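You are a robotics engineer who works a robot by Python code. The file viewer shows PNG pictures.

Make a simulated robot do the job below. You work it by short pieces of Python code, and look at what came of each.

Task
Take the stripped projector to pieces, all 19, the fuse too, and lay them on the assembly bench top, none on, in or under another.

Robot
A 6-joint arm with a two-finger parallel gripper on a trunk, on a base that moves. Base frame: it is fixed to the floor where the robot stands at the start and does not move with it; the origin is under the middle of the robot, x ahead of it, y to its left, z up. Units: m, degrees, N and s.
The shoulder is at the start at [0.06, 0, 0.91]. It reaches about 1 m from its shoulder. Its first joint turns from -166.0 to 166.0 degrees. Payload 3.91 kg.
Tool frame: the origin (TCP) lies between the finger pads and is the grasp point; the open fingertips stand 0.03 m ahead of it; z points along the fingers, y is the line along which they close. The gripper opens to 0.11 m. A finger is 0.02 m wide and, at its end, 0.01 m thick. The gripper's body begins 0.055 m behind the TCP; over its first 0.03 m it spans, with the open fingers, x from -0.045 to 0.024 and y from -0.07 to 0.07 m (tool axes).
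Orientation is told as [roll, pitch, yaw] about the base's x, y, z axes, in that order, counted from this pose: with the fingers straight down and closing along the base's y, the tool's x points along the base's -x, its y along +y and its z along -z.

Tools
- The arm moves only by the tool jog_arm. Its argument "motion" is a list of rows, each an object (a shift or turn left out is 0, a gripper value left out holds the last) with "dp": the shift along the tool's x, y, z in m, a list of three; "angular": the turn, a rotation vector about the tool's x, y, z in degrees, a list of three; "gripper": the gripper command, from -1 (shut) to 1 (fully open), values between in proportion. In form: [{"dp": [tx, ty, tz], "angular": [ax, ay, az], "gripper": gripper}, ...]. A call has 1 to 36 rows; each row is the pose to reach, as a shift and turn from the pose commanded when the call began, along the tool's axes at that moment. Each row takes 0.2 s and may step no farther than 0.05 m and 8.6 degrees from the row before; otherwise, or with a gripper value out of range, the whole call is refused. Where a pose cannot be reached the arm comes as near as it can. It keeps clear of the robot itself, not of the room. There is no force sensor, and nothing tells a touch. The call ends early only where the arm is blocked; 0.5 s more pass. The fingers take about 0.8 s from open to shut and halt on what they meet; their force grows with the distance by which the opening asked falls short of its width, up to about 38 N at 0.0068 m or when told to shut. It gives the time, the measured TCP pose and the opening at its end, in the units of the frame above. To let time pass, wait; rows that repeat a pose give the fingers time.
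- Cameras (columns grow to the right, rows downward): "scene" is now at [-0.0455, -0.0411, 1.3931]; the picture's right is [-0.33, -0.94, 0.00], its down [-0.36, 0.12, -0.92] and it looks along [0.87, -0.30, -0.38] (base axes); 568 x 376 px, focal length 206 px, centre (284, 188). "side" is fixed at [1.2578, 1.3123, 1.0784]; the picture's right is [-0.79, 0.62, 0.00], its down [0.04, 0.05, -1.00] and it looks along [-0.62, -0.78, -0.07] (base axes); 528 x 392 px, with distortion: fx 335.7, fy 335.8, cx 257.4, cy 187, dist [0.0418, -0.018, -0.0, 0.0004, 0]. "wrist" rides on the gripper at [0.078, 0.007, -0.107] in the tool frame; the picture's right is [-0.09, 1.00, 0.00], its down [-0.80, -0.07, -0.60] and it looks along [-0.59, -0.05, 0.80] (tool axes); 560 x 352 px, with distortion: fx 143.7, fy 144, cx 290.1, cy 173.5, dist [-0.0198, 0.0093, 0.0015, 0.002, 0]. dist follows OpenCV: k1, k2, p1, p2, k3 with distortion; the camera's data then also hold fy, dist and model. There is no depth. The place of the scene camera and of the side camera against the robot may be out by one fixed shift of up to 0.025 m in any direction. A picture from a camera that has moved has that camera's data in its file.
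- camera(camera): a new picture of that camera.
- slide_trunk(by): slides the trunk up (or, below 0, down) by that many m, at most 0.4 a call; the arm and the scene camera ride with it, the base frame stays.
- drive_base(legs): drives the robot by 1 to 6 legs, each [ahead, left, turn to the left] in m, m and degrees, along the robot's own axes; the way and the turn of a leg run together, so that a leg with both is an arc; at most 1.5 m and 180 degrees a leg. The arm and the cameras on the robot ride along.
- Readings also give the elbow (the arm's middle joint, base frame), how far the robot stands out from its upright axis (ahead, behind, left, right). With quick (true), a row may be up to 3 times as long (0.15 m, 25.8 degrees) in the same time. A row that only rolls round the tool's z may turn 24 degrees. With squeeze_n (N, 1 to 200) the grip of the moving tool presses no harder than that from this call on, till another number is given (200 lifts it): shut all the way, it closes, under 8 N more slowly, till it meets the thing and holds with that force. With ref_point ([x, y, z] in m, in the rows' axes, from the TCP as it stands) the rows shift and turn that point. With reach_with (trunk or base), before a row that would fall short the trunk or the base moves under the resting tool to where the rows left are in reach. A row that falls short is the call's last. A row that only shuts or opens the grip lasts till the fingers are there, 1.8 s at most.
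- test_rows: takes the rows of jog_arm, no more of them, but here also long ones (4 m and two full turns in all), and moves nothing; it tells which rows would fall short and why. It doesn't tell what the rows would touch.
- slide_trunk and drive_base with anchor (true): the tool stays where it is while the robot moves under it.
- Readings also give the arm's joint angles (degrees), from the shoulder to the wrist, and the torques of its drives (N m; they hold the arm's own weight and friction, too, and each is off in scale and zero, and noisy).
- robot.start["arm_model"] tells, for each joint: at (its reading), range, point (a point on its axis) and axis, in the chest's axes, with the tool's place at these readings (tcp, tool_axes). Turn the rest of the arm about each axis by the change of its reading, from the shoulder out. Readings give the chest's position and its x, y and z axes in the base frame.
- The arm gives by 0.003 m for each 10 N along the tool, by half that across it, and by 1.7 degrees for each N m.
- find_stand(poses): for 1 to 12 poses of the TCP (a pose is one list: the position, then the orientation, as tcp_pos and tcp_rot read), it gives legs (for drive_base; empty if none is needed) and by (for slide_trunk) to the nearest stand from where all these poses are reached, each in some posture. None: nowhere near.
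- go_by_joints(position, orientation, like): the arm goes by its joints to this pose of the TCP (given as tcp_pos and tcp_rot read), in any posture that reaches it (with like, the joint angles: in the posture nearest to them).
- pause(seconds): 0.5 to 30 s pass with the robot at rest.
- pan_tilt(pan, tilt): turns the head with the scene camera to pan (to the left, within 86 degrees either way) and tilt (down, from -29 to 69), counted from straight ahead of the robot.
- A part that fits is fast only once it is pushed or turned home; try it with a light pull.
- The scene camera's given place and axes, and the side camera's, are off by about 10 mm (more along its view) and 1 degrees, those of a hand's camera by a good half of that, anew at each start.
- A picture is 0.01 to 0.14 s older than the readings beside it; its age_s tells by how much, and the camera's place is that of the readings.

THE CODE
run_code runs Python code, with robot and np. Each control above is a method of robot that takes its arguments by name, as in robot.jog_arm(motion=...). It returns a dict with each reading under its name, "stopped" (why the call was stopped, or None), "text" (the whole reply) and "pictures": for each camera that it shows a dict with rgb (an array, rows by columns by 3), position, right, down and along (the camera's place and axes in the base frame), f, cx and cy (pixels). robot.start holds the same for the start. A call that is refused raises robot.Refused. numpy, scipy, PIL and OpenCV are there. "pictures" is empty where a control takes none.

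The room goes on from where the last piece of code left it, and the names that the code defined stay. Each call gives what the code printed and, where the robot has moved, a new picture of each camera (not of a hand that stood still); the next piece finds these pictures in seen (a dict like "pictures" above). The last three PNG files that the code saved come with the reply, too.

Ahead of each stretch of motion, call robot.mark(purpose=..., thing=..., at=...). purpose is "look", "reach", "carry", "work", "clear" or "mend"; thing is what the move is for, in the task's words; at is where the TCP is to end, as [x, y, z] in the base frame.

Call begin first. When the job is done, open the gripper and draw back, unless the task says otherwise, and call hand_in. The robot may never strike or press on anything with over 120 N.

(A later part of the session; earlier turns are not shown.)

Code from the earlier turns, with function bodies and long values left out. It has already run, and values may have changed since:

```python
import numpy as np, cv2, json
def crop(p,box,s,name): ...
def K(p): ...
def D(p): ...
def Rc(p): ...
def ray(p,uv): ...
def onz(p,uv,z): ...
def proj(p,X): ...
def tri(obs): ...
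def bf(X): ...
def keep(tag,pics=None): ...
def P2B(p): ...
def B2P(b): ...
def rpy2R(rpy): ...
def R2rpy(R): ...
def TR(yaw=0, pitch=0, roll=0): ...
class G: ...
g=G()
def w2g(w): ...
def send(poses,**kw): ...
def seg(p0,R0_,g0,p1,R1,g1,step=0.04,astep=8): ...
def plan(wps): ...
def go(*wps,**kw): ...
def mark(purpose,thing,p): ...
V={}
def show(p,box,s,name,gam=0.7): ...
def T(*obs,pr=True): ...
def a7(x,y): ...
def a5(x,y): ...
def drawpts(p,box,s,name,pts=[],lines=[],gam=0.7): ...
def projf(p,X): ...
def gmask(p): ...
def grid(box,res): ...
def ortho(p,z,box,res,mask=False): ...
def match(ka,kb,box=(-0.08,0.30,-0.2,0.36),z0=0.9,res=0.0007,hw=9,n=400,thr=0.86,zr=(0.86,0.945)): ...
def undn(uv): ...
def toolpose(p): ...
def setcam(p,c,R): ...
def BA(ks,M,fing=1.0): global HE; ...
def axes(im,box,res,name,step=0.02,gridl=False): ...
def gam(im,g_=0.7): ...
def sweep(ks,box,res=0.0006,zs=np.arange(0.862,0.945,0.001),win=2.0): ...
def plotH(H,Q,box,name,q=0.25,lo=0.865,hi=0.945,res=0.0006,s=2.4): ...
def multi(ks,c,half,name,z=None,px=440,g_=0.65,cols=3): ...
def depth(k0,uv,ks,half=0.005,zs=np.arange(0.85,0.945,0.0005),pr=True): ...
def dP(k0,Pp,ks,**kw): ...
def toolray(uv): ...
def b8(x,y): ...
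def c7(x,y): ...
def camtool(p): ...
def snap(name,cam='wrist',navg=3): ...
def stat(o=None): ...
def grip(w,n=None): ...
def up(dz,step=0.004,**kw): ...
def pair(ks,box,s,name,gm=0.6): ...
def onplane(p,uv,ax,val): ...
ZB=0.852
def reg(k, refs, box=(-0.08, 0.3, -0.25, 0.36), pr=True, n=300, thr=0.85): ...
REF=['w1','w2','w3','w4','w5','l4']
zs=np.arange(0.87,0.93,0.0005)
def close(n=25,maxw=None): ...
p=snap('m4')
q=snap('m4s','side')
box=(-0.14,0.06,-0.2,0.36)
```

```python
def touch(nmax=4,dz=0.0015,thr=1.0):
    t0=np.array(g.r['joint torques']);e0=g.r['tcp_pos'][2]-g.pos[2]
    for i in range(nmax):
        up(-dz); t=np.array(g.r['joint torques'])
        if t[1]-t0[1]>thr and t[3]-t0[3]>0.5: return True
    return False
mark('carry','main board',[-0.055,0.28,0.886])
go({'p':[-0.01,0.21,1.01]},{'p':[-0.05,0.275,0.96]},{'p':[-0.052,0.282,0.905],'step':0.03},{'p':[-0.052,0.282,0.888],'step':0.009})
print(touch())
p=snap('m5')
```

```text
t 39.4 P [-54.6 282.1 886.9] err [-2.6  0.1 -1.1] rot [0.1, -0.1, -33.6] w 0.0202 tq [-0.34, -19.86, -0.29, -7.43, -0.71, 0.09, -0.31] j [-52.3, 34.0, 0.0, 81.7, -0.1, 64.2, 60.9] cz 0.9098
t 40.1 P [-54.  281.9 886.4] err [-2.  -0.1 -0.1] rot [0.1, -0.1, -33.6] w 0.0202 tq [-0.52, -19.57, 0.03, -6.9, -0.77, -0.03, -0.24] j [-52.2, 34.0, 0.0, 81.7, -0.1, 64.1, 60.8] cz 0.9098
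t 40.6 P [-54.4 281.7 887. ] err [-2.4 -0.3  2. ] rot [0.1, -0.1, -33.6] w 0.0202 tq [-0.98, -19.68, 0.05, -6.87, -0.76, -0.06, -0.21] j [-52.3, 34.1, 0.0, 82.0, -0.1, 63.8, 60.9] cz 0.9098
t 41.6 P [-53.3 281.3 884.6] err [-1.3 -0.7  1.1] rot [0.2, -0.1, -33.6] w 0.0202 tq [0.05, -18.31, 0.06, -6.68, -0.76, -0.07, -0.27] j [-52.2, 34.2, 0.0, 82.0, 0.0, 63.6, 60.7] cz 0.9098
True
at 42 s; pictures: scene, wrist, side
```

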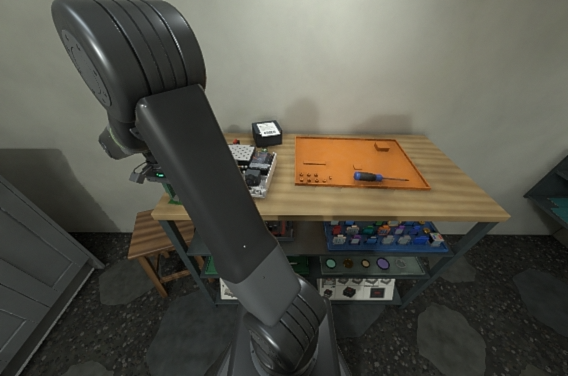

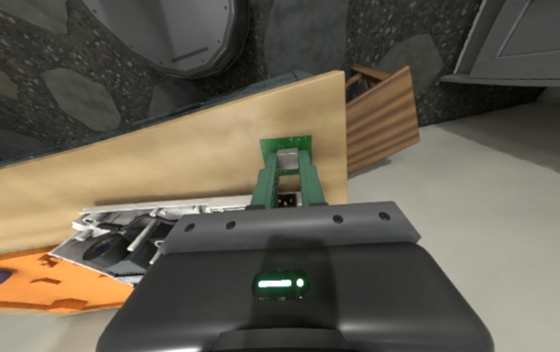

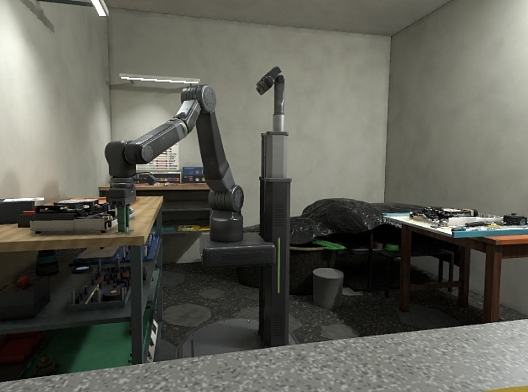

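```python
mark('clear','main board',[-0.052,0.28,0.95])
grip(0.034,200)
mark('reach','speaker',[0.04,0.106,0.965])
go({'p':[-0.05,0.28,0.935],'step':0.025},{'p':[-0.03,0.24,0.975]},{'p':[0.041,0.109,0.975],'w':0.04},{'p':[0.041,0.109,0.958],'step':0.01})
p=snap('k1');reg('k1',REF+['p1','m1','m4'])
print('ring',end=' ');X=depth('m4',(285.5,128),['k1'],half=0.014,zs=zs)
multi(['m4','k1'],[0.04,0.085,X[2]],(0.05,0.07),'a.png',px=720,cols=2,g_=0.55)
show(p,(200,70,380,190),8,'c.png',0.55)
```

```text
t 42.4 P [-52.7 281.9 882.3] err [-0.7 -0.1 -1.2] rot [0.1, 0.0, -33.6] w 0.034 tq [-1.14, -19.73, -0.22, -6.6, -0.8, -0.12, -0.2] j [-52.1, 34.3, 0.0, 82.0, 0.1, 63.6, 60.6] cz 0.9097
t 45.1 P [ 39.9 106.7 956.9] err [-1.1 -2.3 -1.1] rot [-0.1, 0.1, -33.7] w 0.04 tq [-0.59, -16.2, -0.14, -7.07, -0.88, -0.08, -0.27] j [-30.0, 23.9, 0.0, 84.3, 0.0, 71.8, 38.5] cz 0.9102
k1 shift [0.02 0.3  0.54] [-0.04 -0.04  0.01] n 887 med 0.079 tcp [ 40.6 106.9 957.6]
ring [ 40.2 103.2 892. ] ncc [0.89] each [892.]
at 45 s; pictures: scene, wrist, side, a.png, c.png
```

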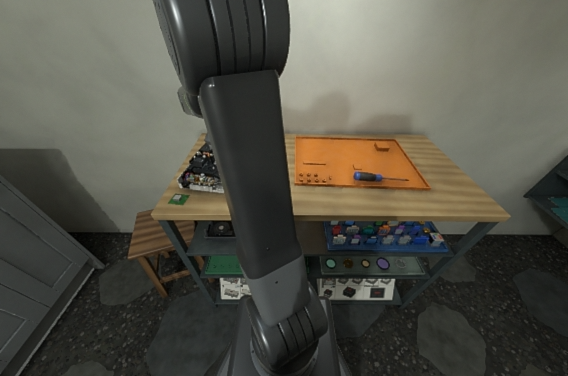

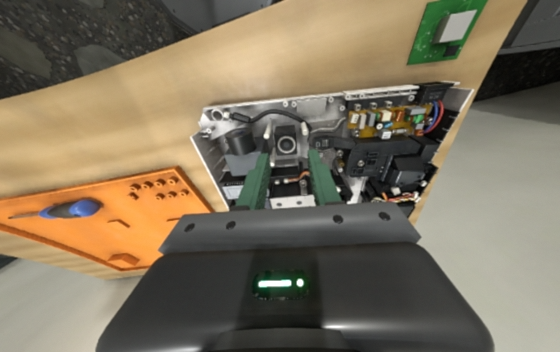

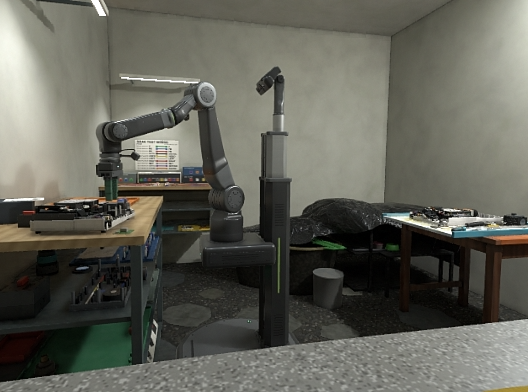

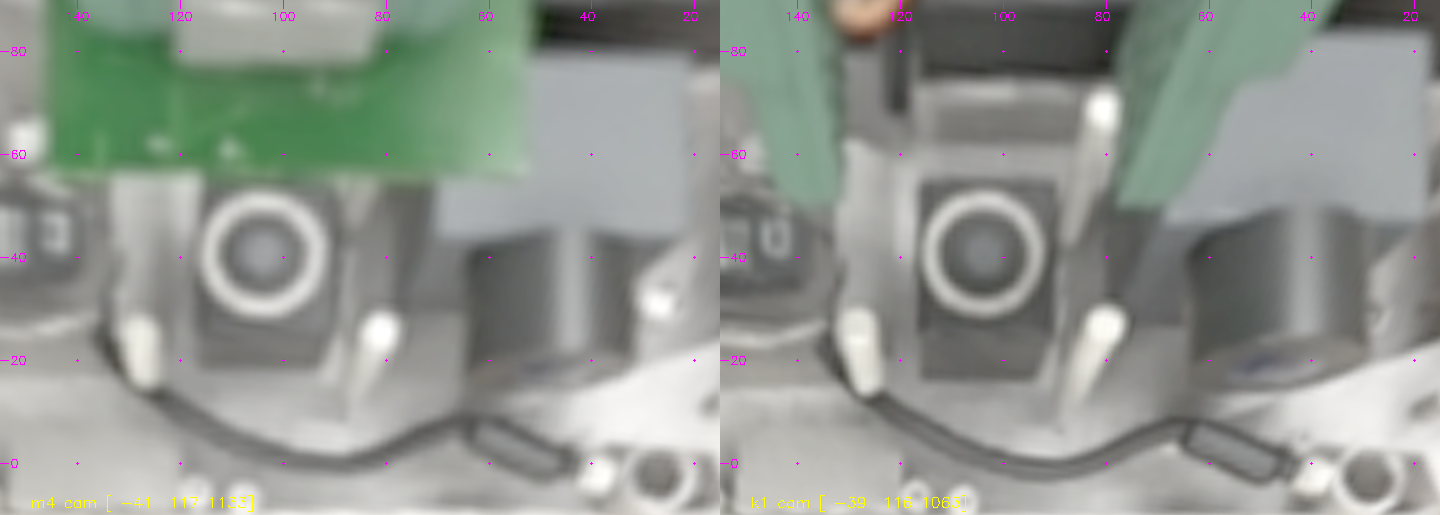

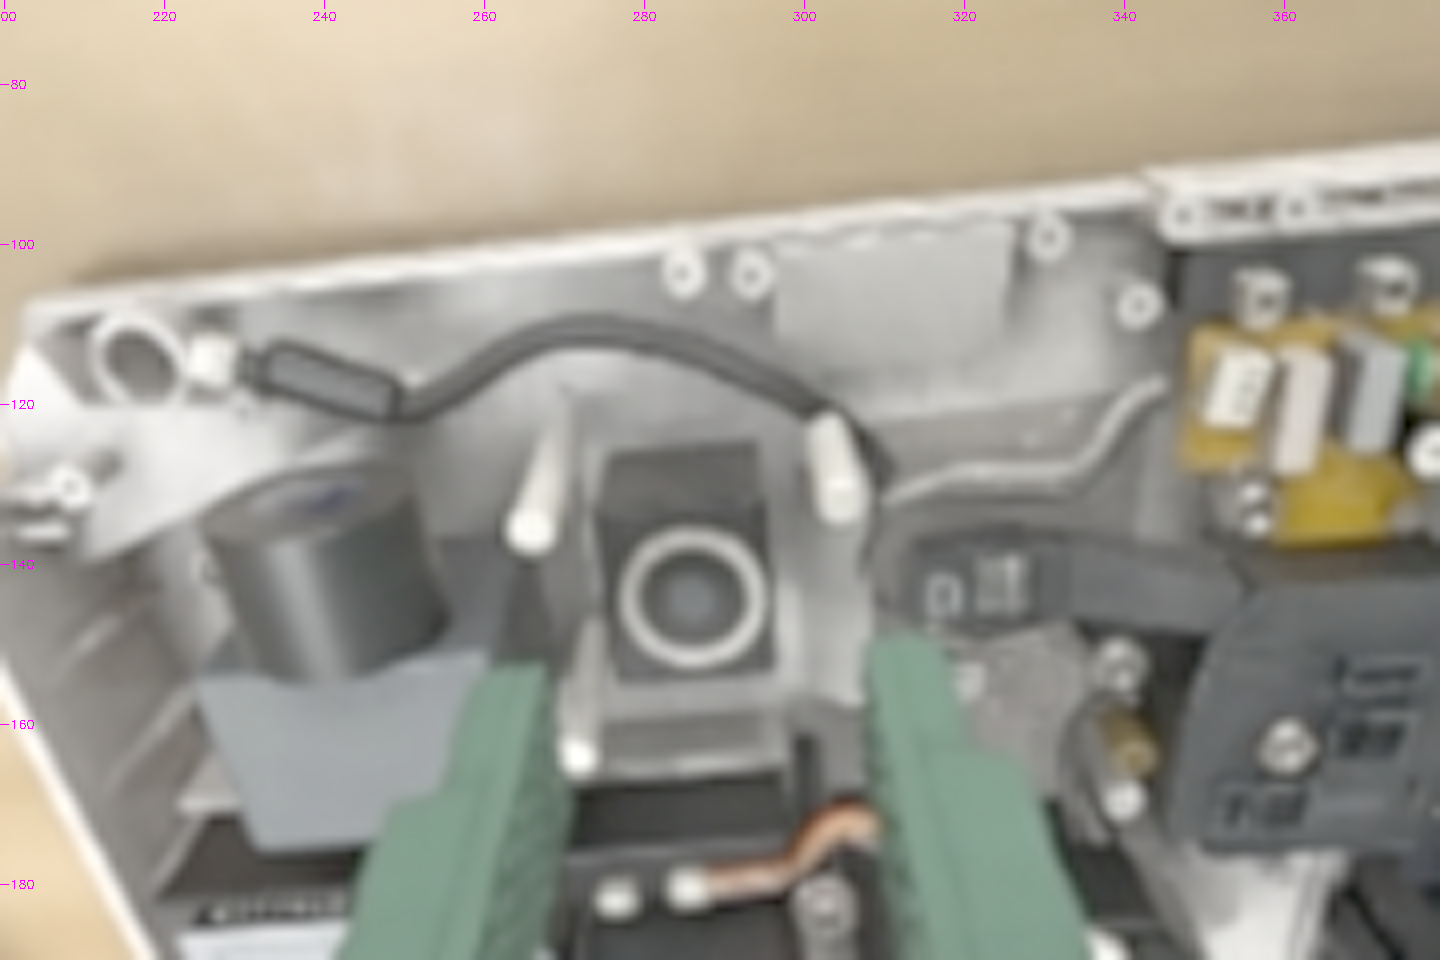

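```python
go({'p':[0.041,0.1056,0.945],'step':0.013,'w':0.034},{'p':[0.041,0.1056,0.911],'step':0.012})
close(25,0.03)
snap('k2')
mark('work','speaker',[0.0405,0.1035,0.915])
up(0.004,0.002)
p=snap('k3');pair(['k2','k3'],(235,115,345,200),7,'a.png')
```

```text
t 46.4 P [ 38.7 103.6 913.6] err [-2.3 -2.   2.6] rot [-0.4, 0.0, -33.6] w 0.0338 tq [-0.43, -12.72, -0.04, -4.09, -0.32, -0.02, -0.21] j [-29.8, 26.7, 0.0, 88.5, -0.2, 64.9, 38.4] cz 0.9104
t 47.6 P [ 38.7 103.1 913.8] err [-2.3 -2.5  2.8] rot [-0.3, -0.1, -33.6] w 0.0273 tq [-1.88, -13.22, -0.35, -5.26, -0.07, -0.12, -0.2] j [-29.8, 26.6, 0.0, 88.7, -0.3, 64.8, 38.4] cz 0.9102
t 48.2 P [ 38.7 103.1 913.8] err [-2.3 -2.5 -1.2] rot [-0.4, 0.0, -33.6] w 0.0273 tq [-1.53, -16.6, 0.15, -8.67, -0.72, -0.42, -0.22] j [-29.8, 26.6, 0.0, 88.6, -0.2, 64.9, 38.3] cz 0.91
at 48 s; pictures: scene, wrist, side, a.png
```

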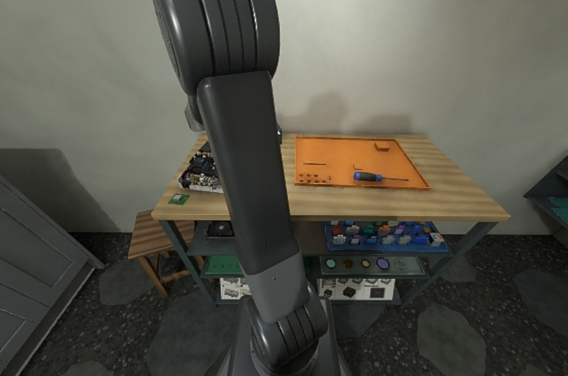

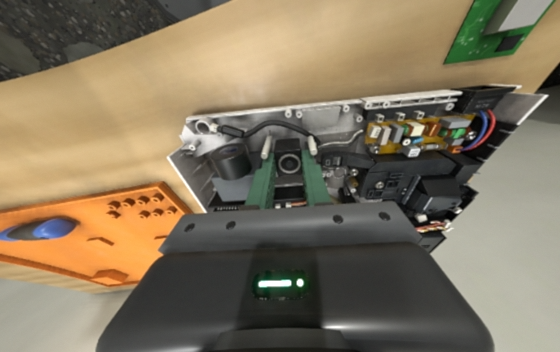

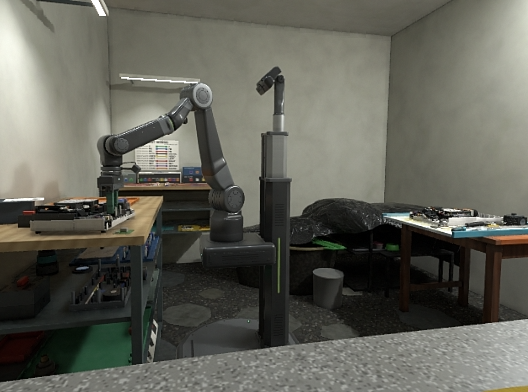

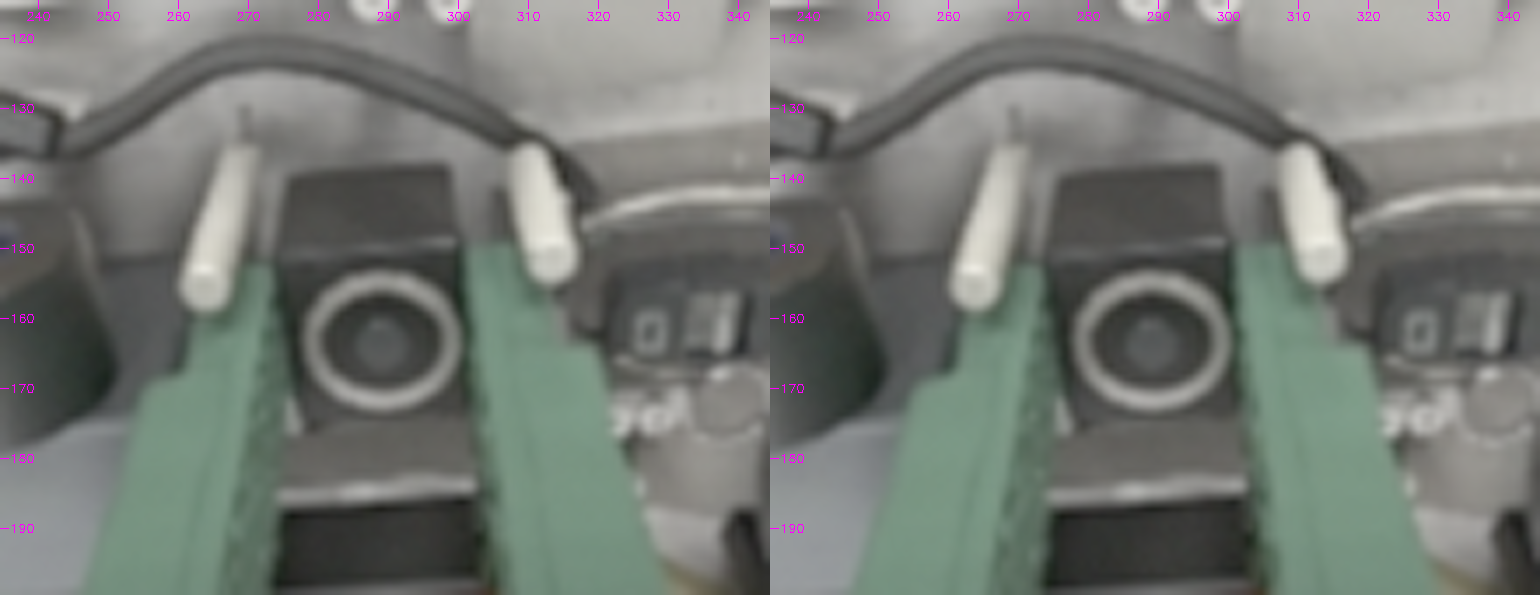

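```python
def pull(nmax=4,dz=0.002,free=0.003,lim=4.0):
    z0=g.r['tcp_pos'][2]
    for i in range(nmax):
        up(dz)
        if g.r['tcp_pos'][2]-z0>free and g.r['joint torques'][3]>-9.5: return True
        if g.r['joint torques'][3]<-8.2-lim: return False
    return False
print(pull())
p=snap('k4');pair(['k2','k4'],(235,115,345,200),7,'a.png')
```

```text
t 48.8 P [ 39.4 103.1 915.1] err [-1.6 -2.5 -1.9] rot [-0.3, -0.1, -33.6] w 0.0273 tq [-0.41, -16.57, -0.03, -7.61, -0.73, -0.04, -0.28] j [-29.8, 26.4, 0.0, 88.4, -0.2, 65.2, 38.3] cz 0.9102
t 49.5 P [ 39.4 103.9 916.8] err [-1.6 -1.7 -2.2] rot [-0.3, -0.1, -33.6] w 0.0273 tq [-0.19, -16.85, -0.08, -6.96, -0.74, 0.02, -0.32] j [-29.8, 26.3, 0.0, 88.2, -0.2, 65.5, 38.3] cz 0.9102
True
at 49 s; pictures: scene, wrist, side, a.png
```

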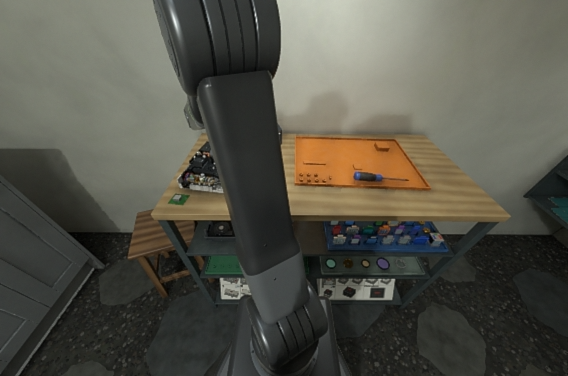

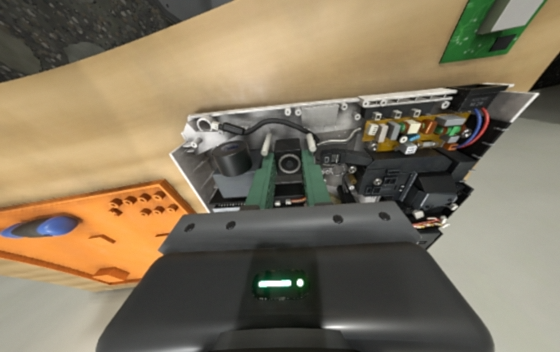

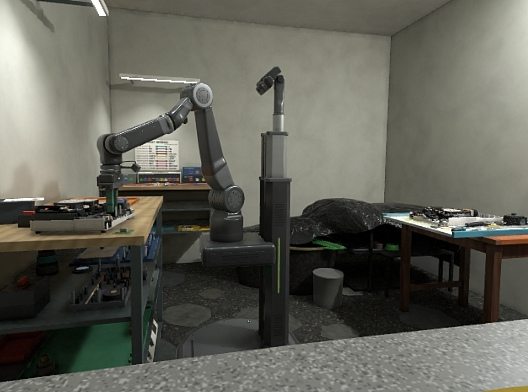

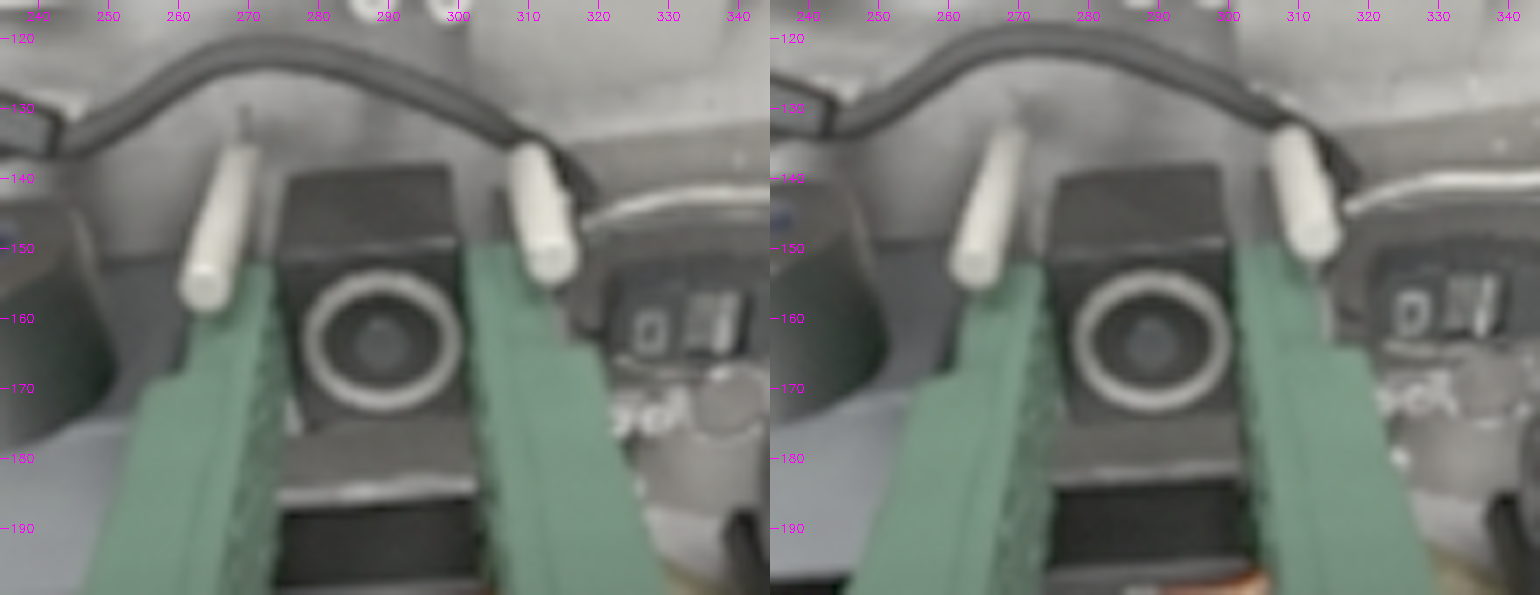

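```python
b=onplane(V['k2'],(287,139.2),0,0.026);hang=B2P(camtool(V['k2'])[0])[2]-b[2];print(b,hang)
mark('carry','speaker',[-0.045,0.15,ZB+hang])
go({'p':[0.041,0.1056,0.95],'step':0.012},{'p':[0.039,0.108,0.975],'step':0.025},{'p':[0.0,0.13,0.978]},{'p':[-0.04,0.15,0.955]},{'p':[-0.043,0.152,ZB+hang+0.02],'step':0.03},{'p':[-0.043,0.152,ZB+hang+0.002],'step':0.009})
print(touch())
p=snap('k5');show(p,(220,100,360,200),7,'a.png')
```

```text
[0.026  0.1026 0.8631] 0.050248757430309654
t 52.4 P [-44.8 149.8 902.7] err [-1.8 -2.2 -1.5] rot [-0.1, 0.0, -33.6] w 0.0273 tq [-0.35, -14.65, -0.1, -6.69, -0.67, -0.04, -0.29] j [-41.9, 22.6, 0.0, 96.3, 0.1, 61.0, 50.3] cz 0.9102
t 52.9 P [-44.3 149.2 899.4] err [-1.3 -2.8 -3.3] rot [-0.1, 0.0, -33.6] w 0.0273 tq [-0.61, -14.97, -0.02, -6.8, -0.69, 0.04, -0.21] j [-41.8, 22.8, 0.0, 96.4, 0.1, 60.7, 50.2] cz 0.9102
t 53.4 P [-43.7 150.9 899.6] err [-0.7 -1.1 -1.6] rot [-0.2, 0.0, -33.6] w 0.0273 tq [-1.17, -13.88, -0.26, -6.36, -0.57, -0.12, -0.24] j [-41.9, 22.9, 0.0, 96.4, 0.0, 60.6, 50.4] cz 0.9102
t 53.9 P [-43.8 151.1 899.5] err [-0.8 -0.9 -0.2] rot [-0.2, 0.0, -33.6] w 0.0273 tq [-1.53, -11.6, -0.08, -5.75, -0.2, -0.48, -0.25] j [-41.9, 23.1, 0.0, 96.3, 0.0, 60.7, 50.4] cz 0.9103
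True
at 54 s; pictures: scene, wrist, side, a.png
```

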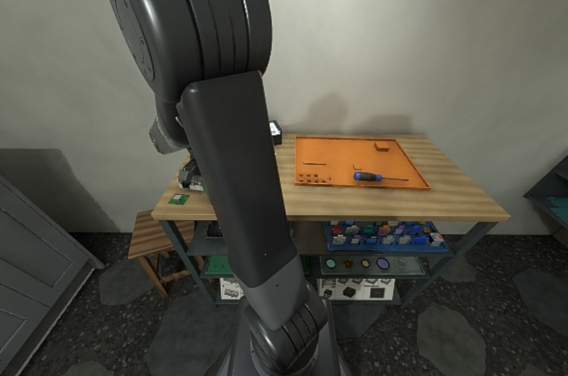

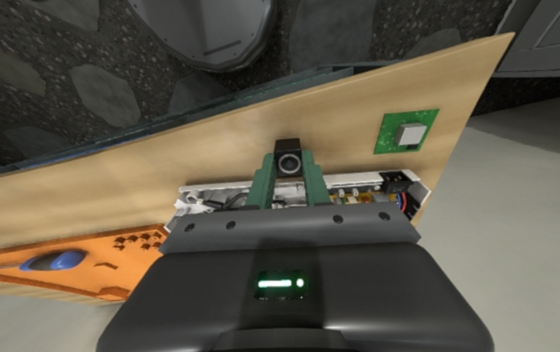

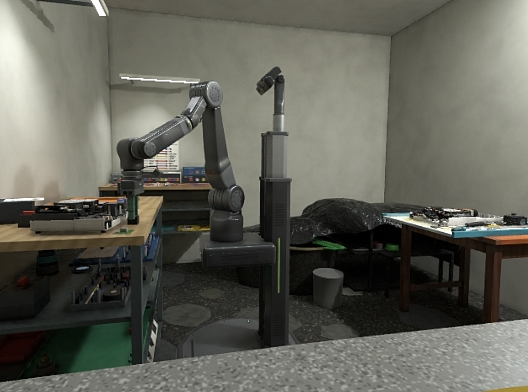

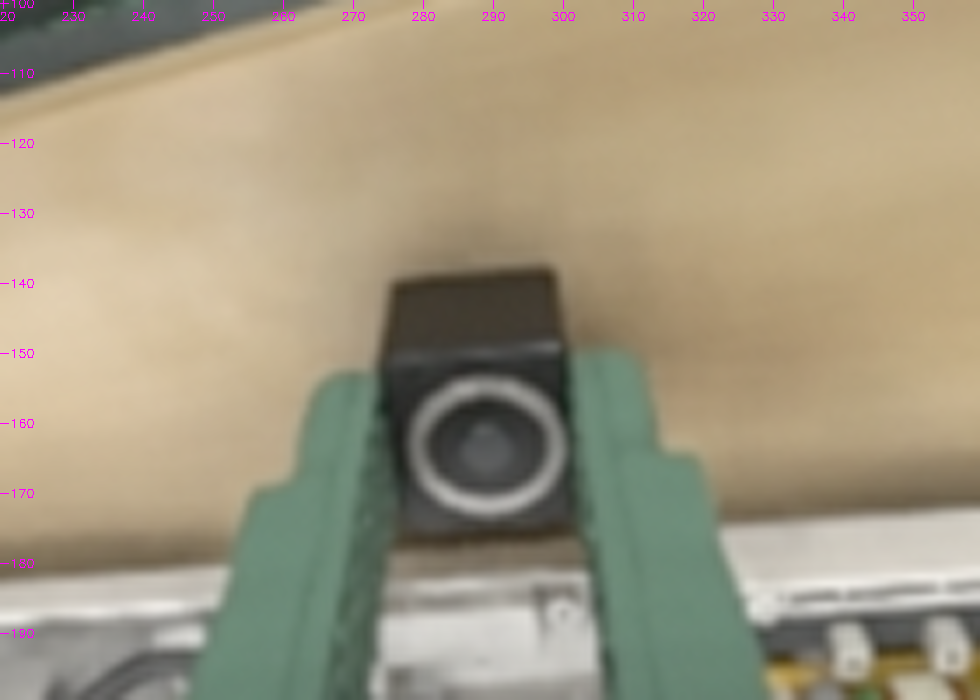

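```python
mark('clear','speaker',[-0.043,0.15,0.95])
grip(0.042,200)
mark('reach','lens',[0.045,0.0508,0.928])
go({'p':[-0.042,0.15,0.94],'step':0.025},{'p':[-0.02,0.125,0.972]},{'p':[0.046,0.0525,0.975],'w':0.054},{'p':[0.046,0.0525,0.953],'step':0.011})
p=snap('n1');t=reg('n1',REF+['p1','m1','k1'])
multi(['w4','k1','n1'],[0.05,0.05,0.912],(0.045,0.05),'a.png',px=500,cols=3,g_=0.55)
```

```text
t 54.7 P [-43.5 151.8 897.8] err [-0.5 -0.2 -1.9] rot [-0.2, 0.0, -33.7] w 0.0426 tq [-1.09, -14.69, -0.26, -6.58, -0.78, -0.01, -0.23] j [-42.0, 23.3, 0.0, 96.3, -0.1, 60.5, 50.5] cz 0.9101
t 57.0 P [ 45.   50.5 949.9] err [-1.  -2.  -3.1] rot [0.1, 0.2, -33.6] w 0.0545 tq [-0.98, -15.61, 0.11, -7.27, -0.85, -0.02, -0.21] j [-23.5, 21.7, 0.0, 88.5, 0.1, 69.8, 31.9] cz 0.9102
n1 shift [0.73 0.05 0.61] [-0.03 -0.04  0.06] n 714 med 0.106 tcp [ 46.   49.5 950.7]
at 57 s; pictures: scene, wrist, side, a.png
```

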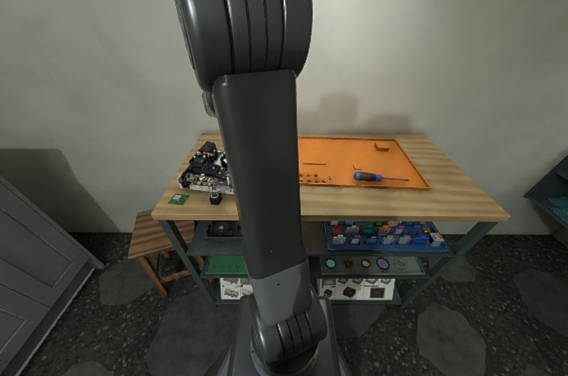

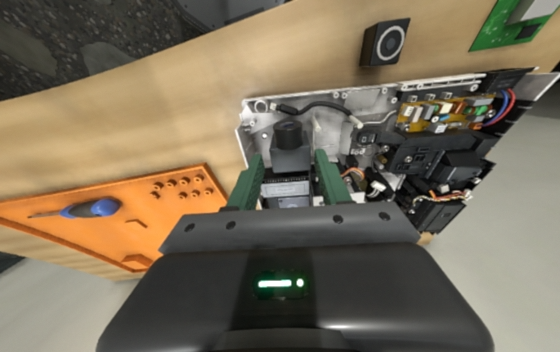

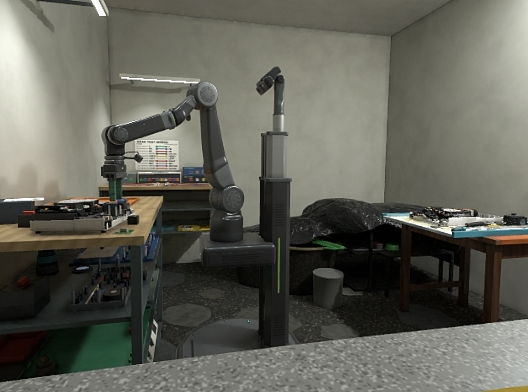

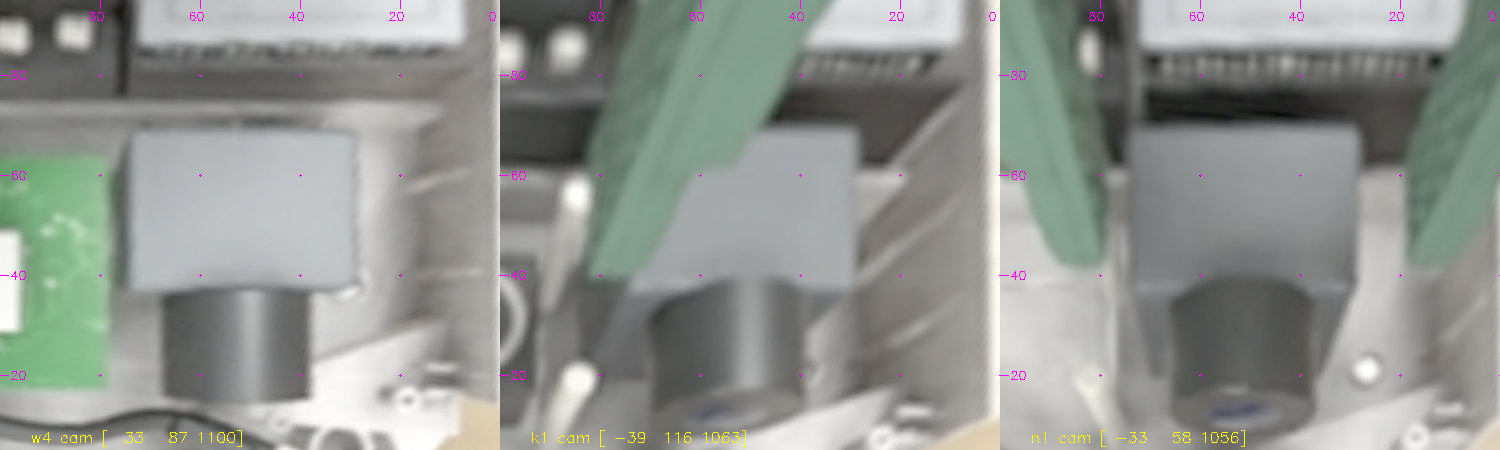

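```python
go({'p':[0.045,0.0535,0.931],'step':0.011})
close(25,0.049)
snap('n2')
mark('work','lens',[0.045,0.051,0.934])
print(pull(dz=0.0025))
p=snap('n3');pair(['n2','n3'],(235,105,345,200),7,'a.png')
```

```text
t 58.1 P [ 43.   50.9 930.6] err [-2.  -2.6 -0.4] rot [0.1, 0.2, -33.6] w 0.0545 tq [-0.36, -15.65, -0.13, -7.2, -0.71, 0.1, -0.25] j [-23.8, 23.0, 0.0, 90.4, 0.1, 66.6, 32.2] cz 0.9102
t 59.0 P [ 42.6  51.1 930.1] err [-2.4 -2.4 -0.9] rot [0.0, 0.3, -33.6] w 0.0467 tq [-0.36, -16.03, 0.2, -6.98, -1.02, 0.22, -0.2] j [-23.8, 23.0, 0.0, 90.5, 0.1, 66.6, 32.2] cz 0.9101
t 59.4 P [ 42.7  51.2 930.1] err [-2.3 -2.3 -3.4] rot [0.0, 0.3, -33.6] w 0.0466 tq [-1.53, -18.79, 0.12, -9.1, -0.9, -0.06, -0.19] j [-23.9, 23.0, 0.0, 90.5, 0.1, 66.6, 32.3] cz 0.91
t 60.1 P [ 42.7  51.9 935. ] err [-2.3 -1.6 -1. ] rot [0.0, 0.3, -33.6] w 0.0466 tq [-0.28, -15.88, -0.34, -7.91, -0.76, 0.08, -0.25] j [-23.9, 22.8, 0.0, 90.0, 0.1, 67.4, 32.2] cz 0.9102
True
at 60 s; pictures: scene, wrist, side, a.png
```

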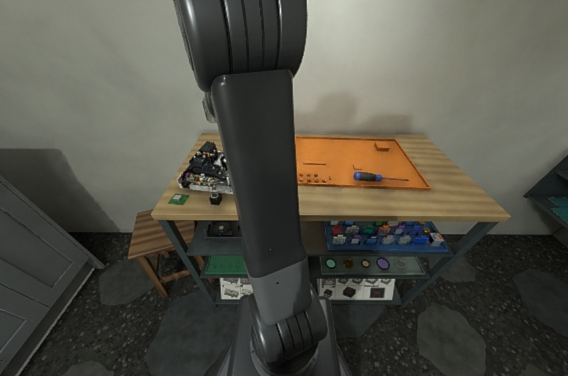

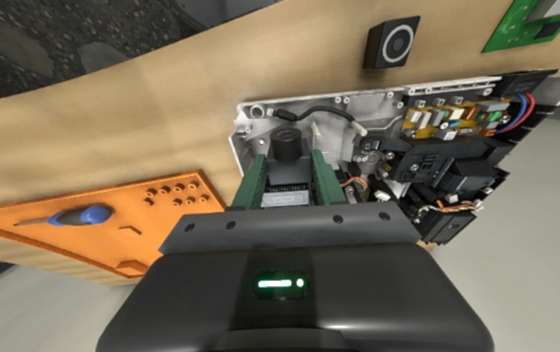

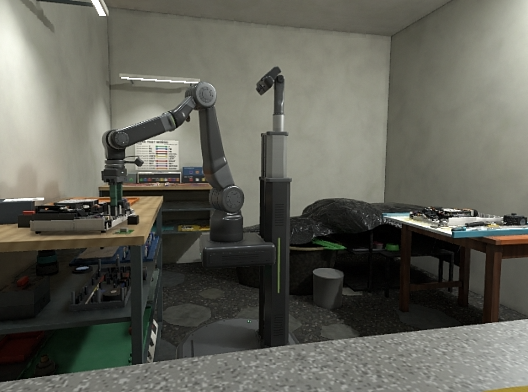

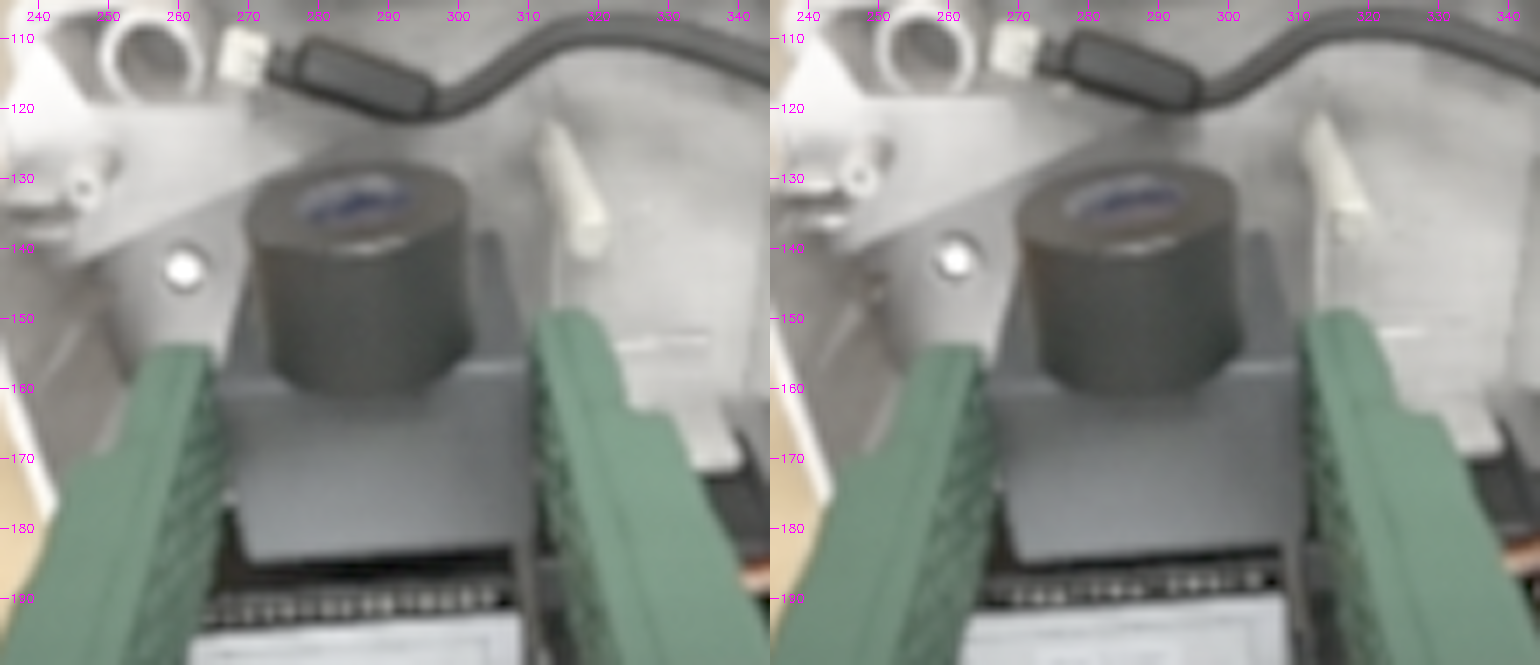

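```python
b=onplane(V['n2'],(305,137.7),0,0.037);hang=B2P(camtool(V['n2'])[0])[2]-b[2];print(b,hang)
mark('carry','lens',[-0.052,0.21,ZB+hang])
go({'p':[0.045,0.0535,0.96],'step':0.012},{'p':[0.043,0.058,1.0],'step':0.025},{'p':[0.0,0.13,1.005]},{'p':[-0.047,0.205,0.99]},{'p':[-0.05,0.211,ZB+hang+0.02],'step':0.03},{'p':[-0.05,0.211,ZB+hang+0.002],'step':0.009})
print(touch())
p=snap('n4');show(p,(220,100,360,200),7,'a.png')
```

```text
[0.037  0.0734 0.8621] 0.06771560581368019
t 63.3 P [-52.3 210.6 921.6] err [-2.3 -0.4 -0.1] rot [0.0, 0.3, -33.6] w 0.0466 tq [-0.23, -17.32, 0.08, -7.35, -0.8, -0.06, -0.31] j [-47.3, 25.5, 0.0, 88.6, 0.2, 66.0, 55.6] cz 0.9102
t 63.7 P [-51.6 209.8 920. ] err [-1.6 -1.2 -0.2] rot [0.0, 0.3, -33.6] w 0.0466 tq [-0.95, -16.79, -0.05, -7.05, -0.89, -0.08, -0.2] j [-47.3, 25.5, 0.0, 88.8, 0.2, 65.8, 55.7] cz 0.9102
t 64.3 P [-50.7 210.2 919. ] err [-0.7 -0.8  0.3] rot [0.0, 0.3, -33.6] w 0.0466 tq [-0.37, -16.58, -0.06, -7.51, -0.89, -0.11, -0.29] j [-47.2, 25.6, 0.0, 88.8, 0.2, 65.6, 55.6] cz 0.9102
t 64.8 P [-51.5 209.5 918. ] err [-1.5 -1.5  0.8] rot [0.0, 0.2, -33.6] w 0.0466 tq [-1.15, -15.1, 0.05, -7.1, -0.38, -0.15, -0.3] j [-47.4, 25.7, 0.0, 88.9, 0.1, 65.4, 55.8] cz 0.9103
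t 65.2 P [-51.6 209.4 918. ] err [-1.6 -1.6  2.3] rot [0.0, 0.2, -33.6] w 0.0466 tq [-0.82, -14.63, -0.01, -5.3, -0.22, 0.15, -0.26] j [-47.4, 25.7, 0.0, 89.0, 0.1, 65.3, 55.8] cz 0.9102
True
at 65 s; pictures: scene, wrist, side, a.png
```

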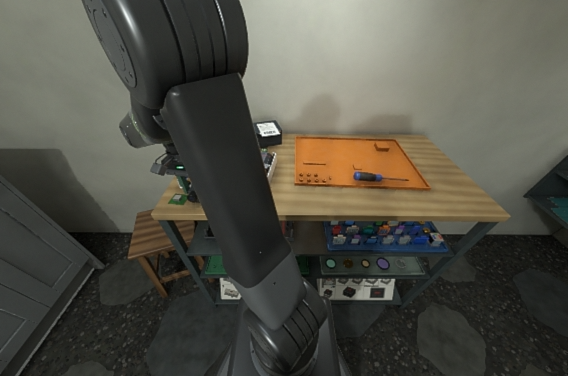

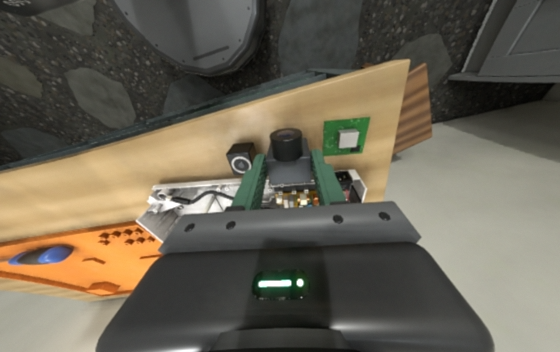

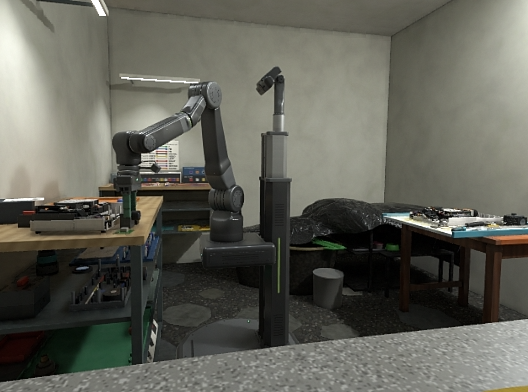

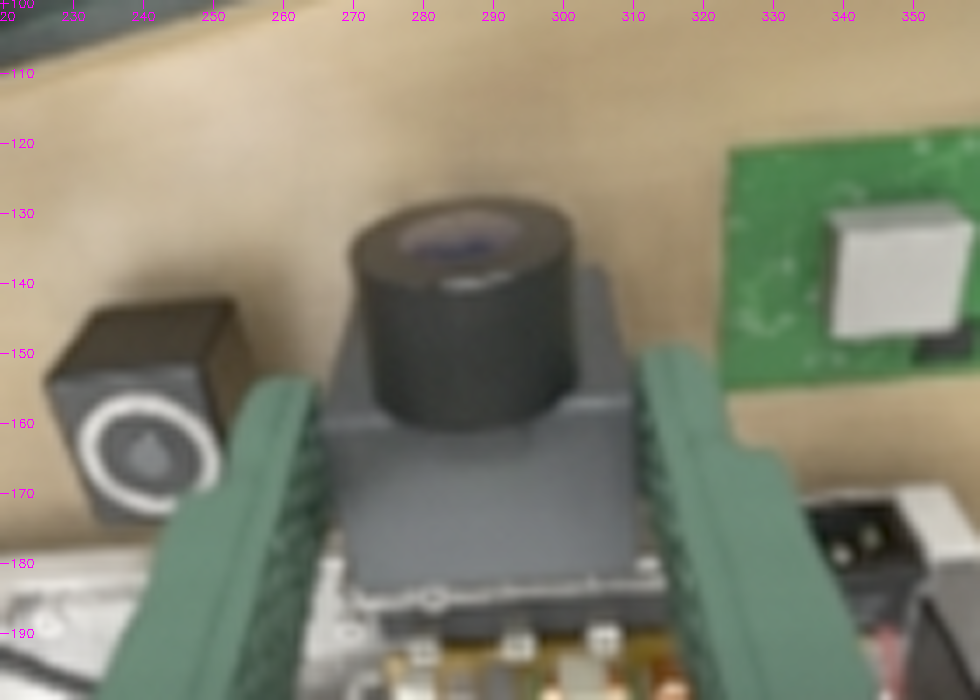

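```python
zs=np.arange(0.86,0.93,0.0005)
others=['w3','l1','l4','d1','d2','p1','k1']
for nm,P_ in [('fuse',(38.6,251,882)),('relay',(40,229.5,884)),('choke',(22.5,261,884)),('orange',(17.5,241,884)),('blue',(28,229,884)),('gray',(32.5,268.5,884)),('boardcorner',(45,203,884)),('conn',(43,274,884)),('cap',(28,218,884)),('white',(16,222,884)),('graycap',(13,257,884)),('inlet',(0,271,884))]:
    print(nm,end=' ');dP('w3',P_,others[1:],zs=zs)
multi(['w3','l1','d1','d2','p1','l3'],[0.035,0.255,0.881],0.03,'a.png',px=480,g_=0.6)
multi(['w4','w5','n1','p1'],[0.13,0.04,0.91],(0.07,0.055),'b.png',px=400,cols=4,g_=0.6)
```

```text
fuse [ 38.6 251.  882.5] ncc [0.89 0.95 0.94 0.94 0.93 0.87] each [881.5 881.5 883.  883.  883.5 883. ]
relay [ 39.6 230.  890.5] ncc [0.92 0.95 0.96 0.93 0.93 0.92] each [890.5 890.5 890.5 890.5 890.5 890.5]
choke [ 22.6 260.5 891. ] ncc [0.   0.62 0.89 0.9  0.75 0.76] each [890.5 887.  891.  891.  891.  891. ]
orange [ 17.7 241.1 888. ] ncc [0.   0.01 0.8  0.66 0.68 0.68] each [861.5 899.5 888.5 888.  888.5 888. ]
blue [ 28.  229.3 888. ] ncc [0.74 0.96 0.95 0.93 0.87 0.89] each [886.  888.  888.  887.5 888.  888. ]
gray [ 32.4 268.  889. ] ncc [0.76 0.94 0.87 0.85 0.88 0.86] each [887.5 890.  889.  889.5 889.  889. ]
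boardcorner [ 45.2 202.6 882. ] ncc [0.68 0.69 0.88 0.66 0.62 0.71] each [882.5 879.5 882.5 881.5 870.  882. ]
conn [ 42.6 273.4 889. ] ncc [0.69 0.79 0.6  0.55 0.07 0.61] each [888.5 886.5 892.  892.  860.  888. ]
cap [ 28.  218.7 889. ] ncc [0.92 0.94 0.97 0.96 0.9  0.86] each [889.5 889.5 889.  889.  889.  889.5]
white [ 16.3 222.7 890.5] ncc [0.   0.3  0.92 0.88 0.89 0.81] each [861.  877.5 890.  890.5 891.  891. ]
graycap [ 13.5 256.7 891. ] ncc [ 0.   -0.25  0.96  0.95  0.92  0.97] each [860. 860. 891. 891. 891. 891.]
inlet [  0.1 270.9 885. ] ncc [0.   0.   0.98 0.95 0.96 0.94] each [860. 860. 885. 885. 885. 885.]
at 65 s; pictures: a.png, b.png
```

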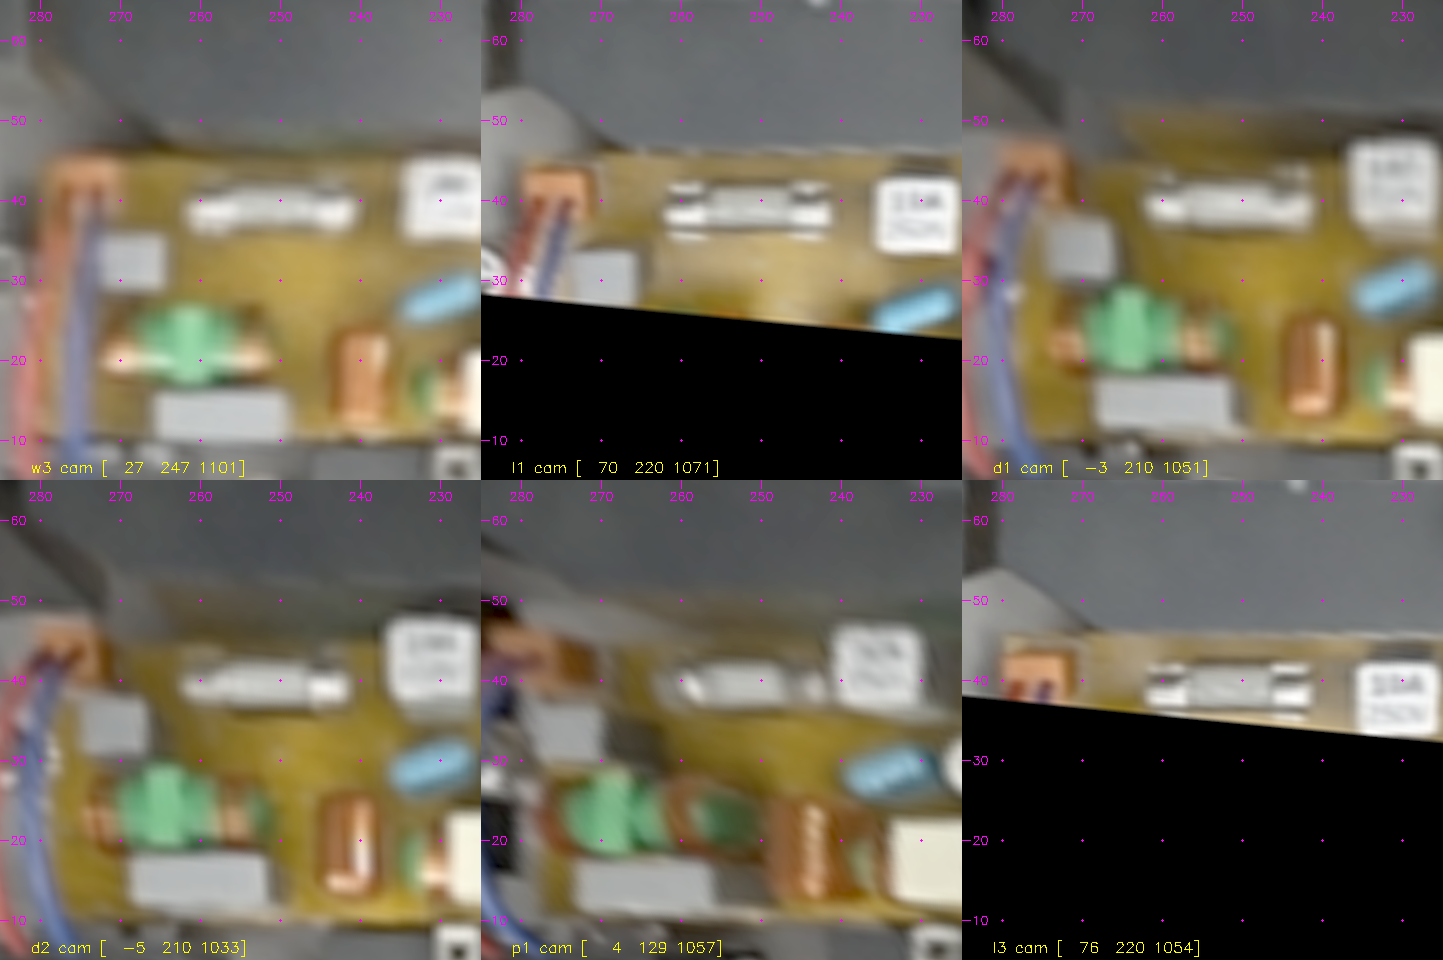

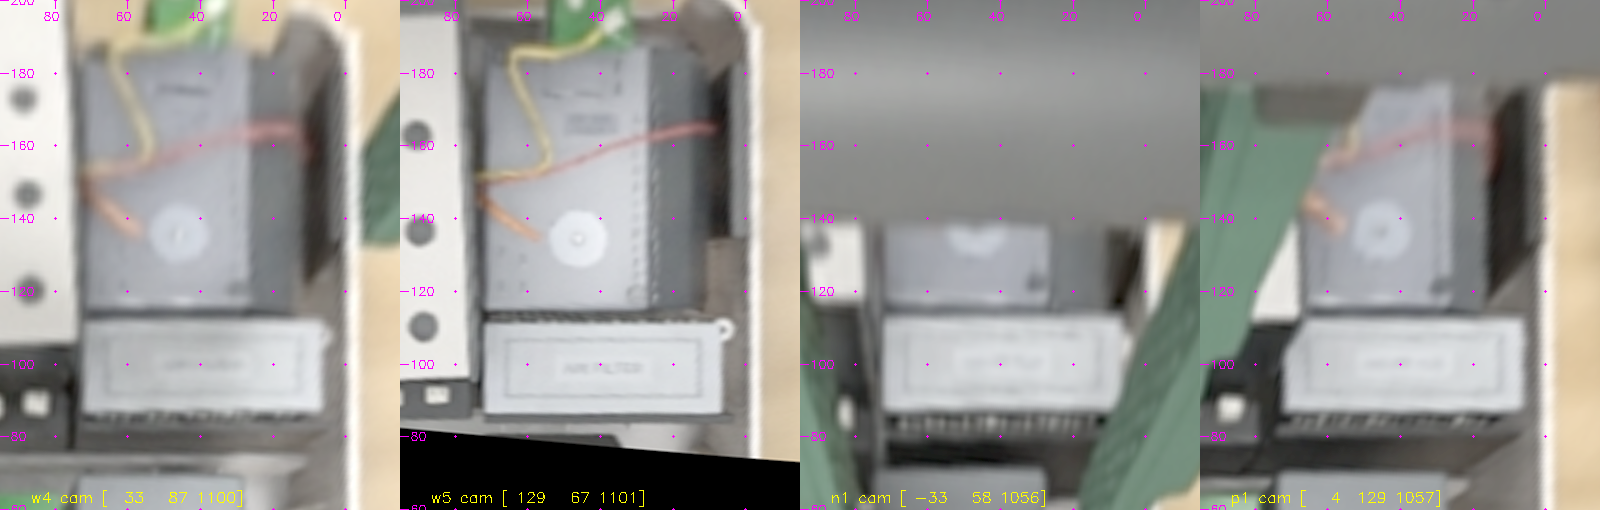

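```python
mark('clear','lens',[-0.05,0.21,0.97])
grip(0.058,200)
mark('reach','screwdriver',[0.158,-0.36,0.96])
go({'p':[-0.05,0.211,0.965],'step':0.025},{'p':[-0.03,0.16,1.0],'R':TR(-5)},{'p':[0.10,-0.15,1.0],'R':TR(-60)},{'p':[0.15,-0.28,0.99],'R':TR(-83)})
p=snap('v1')
go({'p':[0.158,-0.36,0.945]})
p=snap('v2');show(V['v1'],(200,60,380,210),7,'a.png');show(p,(200,60,380,210),7,'b.png')
```

```text
t 66.0 P [-51.6 208.9 915.5] err [-1.6 -2.1 -0.2] rot [-0.1, 0.1, -33.7] w 0.0586 tq [-0.2, -16.71, 0.0, -7.32, -0.67, 0.05, -0.3] j [-47.4, 25.8, 0.0, 89.2, 0.1, 65.0, 55.8] cz 0.9101
t 70.6 P [ 146.5 -281.   990.9] err [-3.5 -1.   0.9] rot [-0.2, -0.2, -116.8] w 0.0586 tq [-1.05, -19.7, -0.01, -8.06, -0.82, -0.08, -0.22] j [18.4, 30.5, 0.0, 69.1, -0.2, 80.5, 73.1] cz 0.9104
t 71.7 P [ 153.6 -360.2  945.2] err [-4.4 -0.2  0.2] rot [0.1, 0.3, -116.6] w 0.0586 tq [-1.04, -21.67, 0.02, -7.63, -0.85, -0.09, -0.22] j [26.7, 37.0, 0.0, 66.6, 0.2, 76.4, 64.8] cz 0.9104
at 72 s; pictures: scene, wrist, side, a.png, b.png
```

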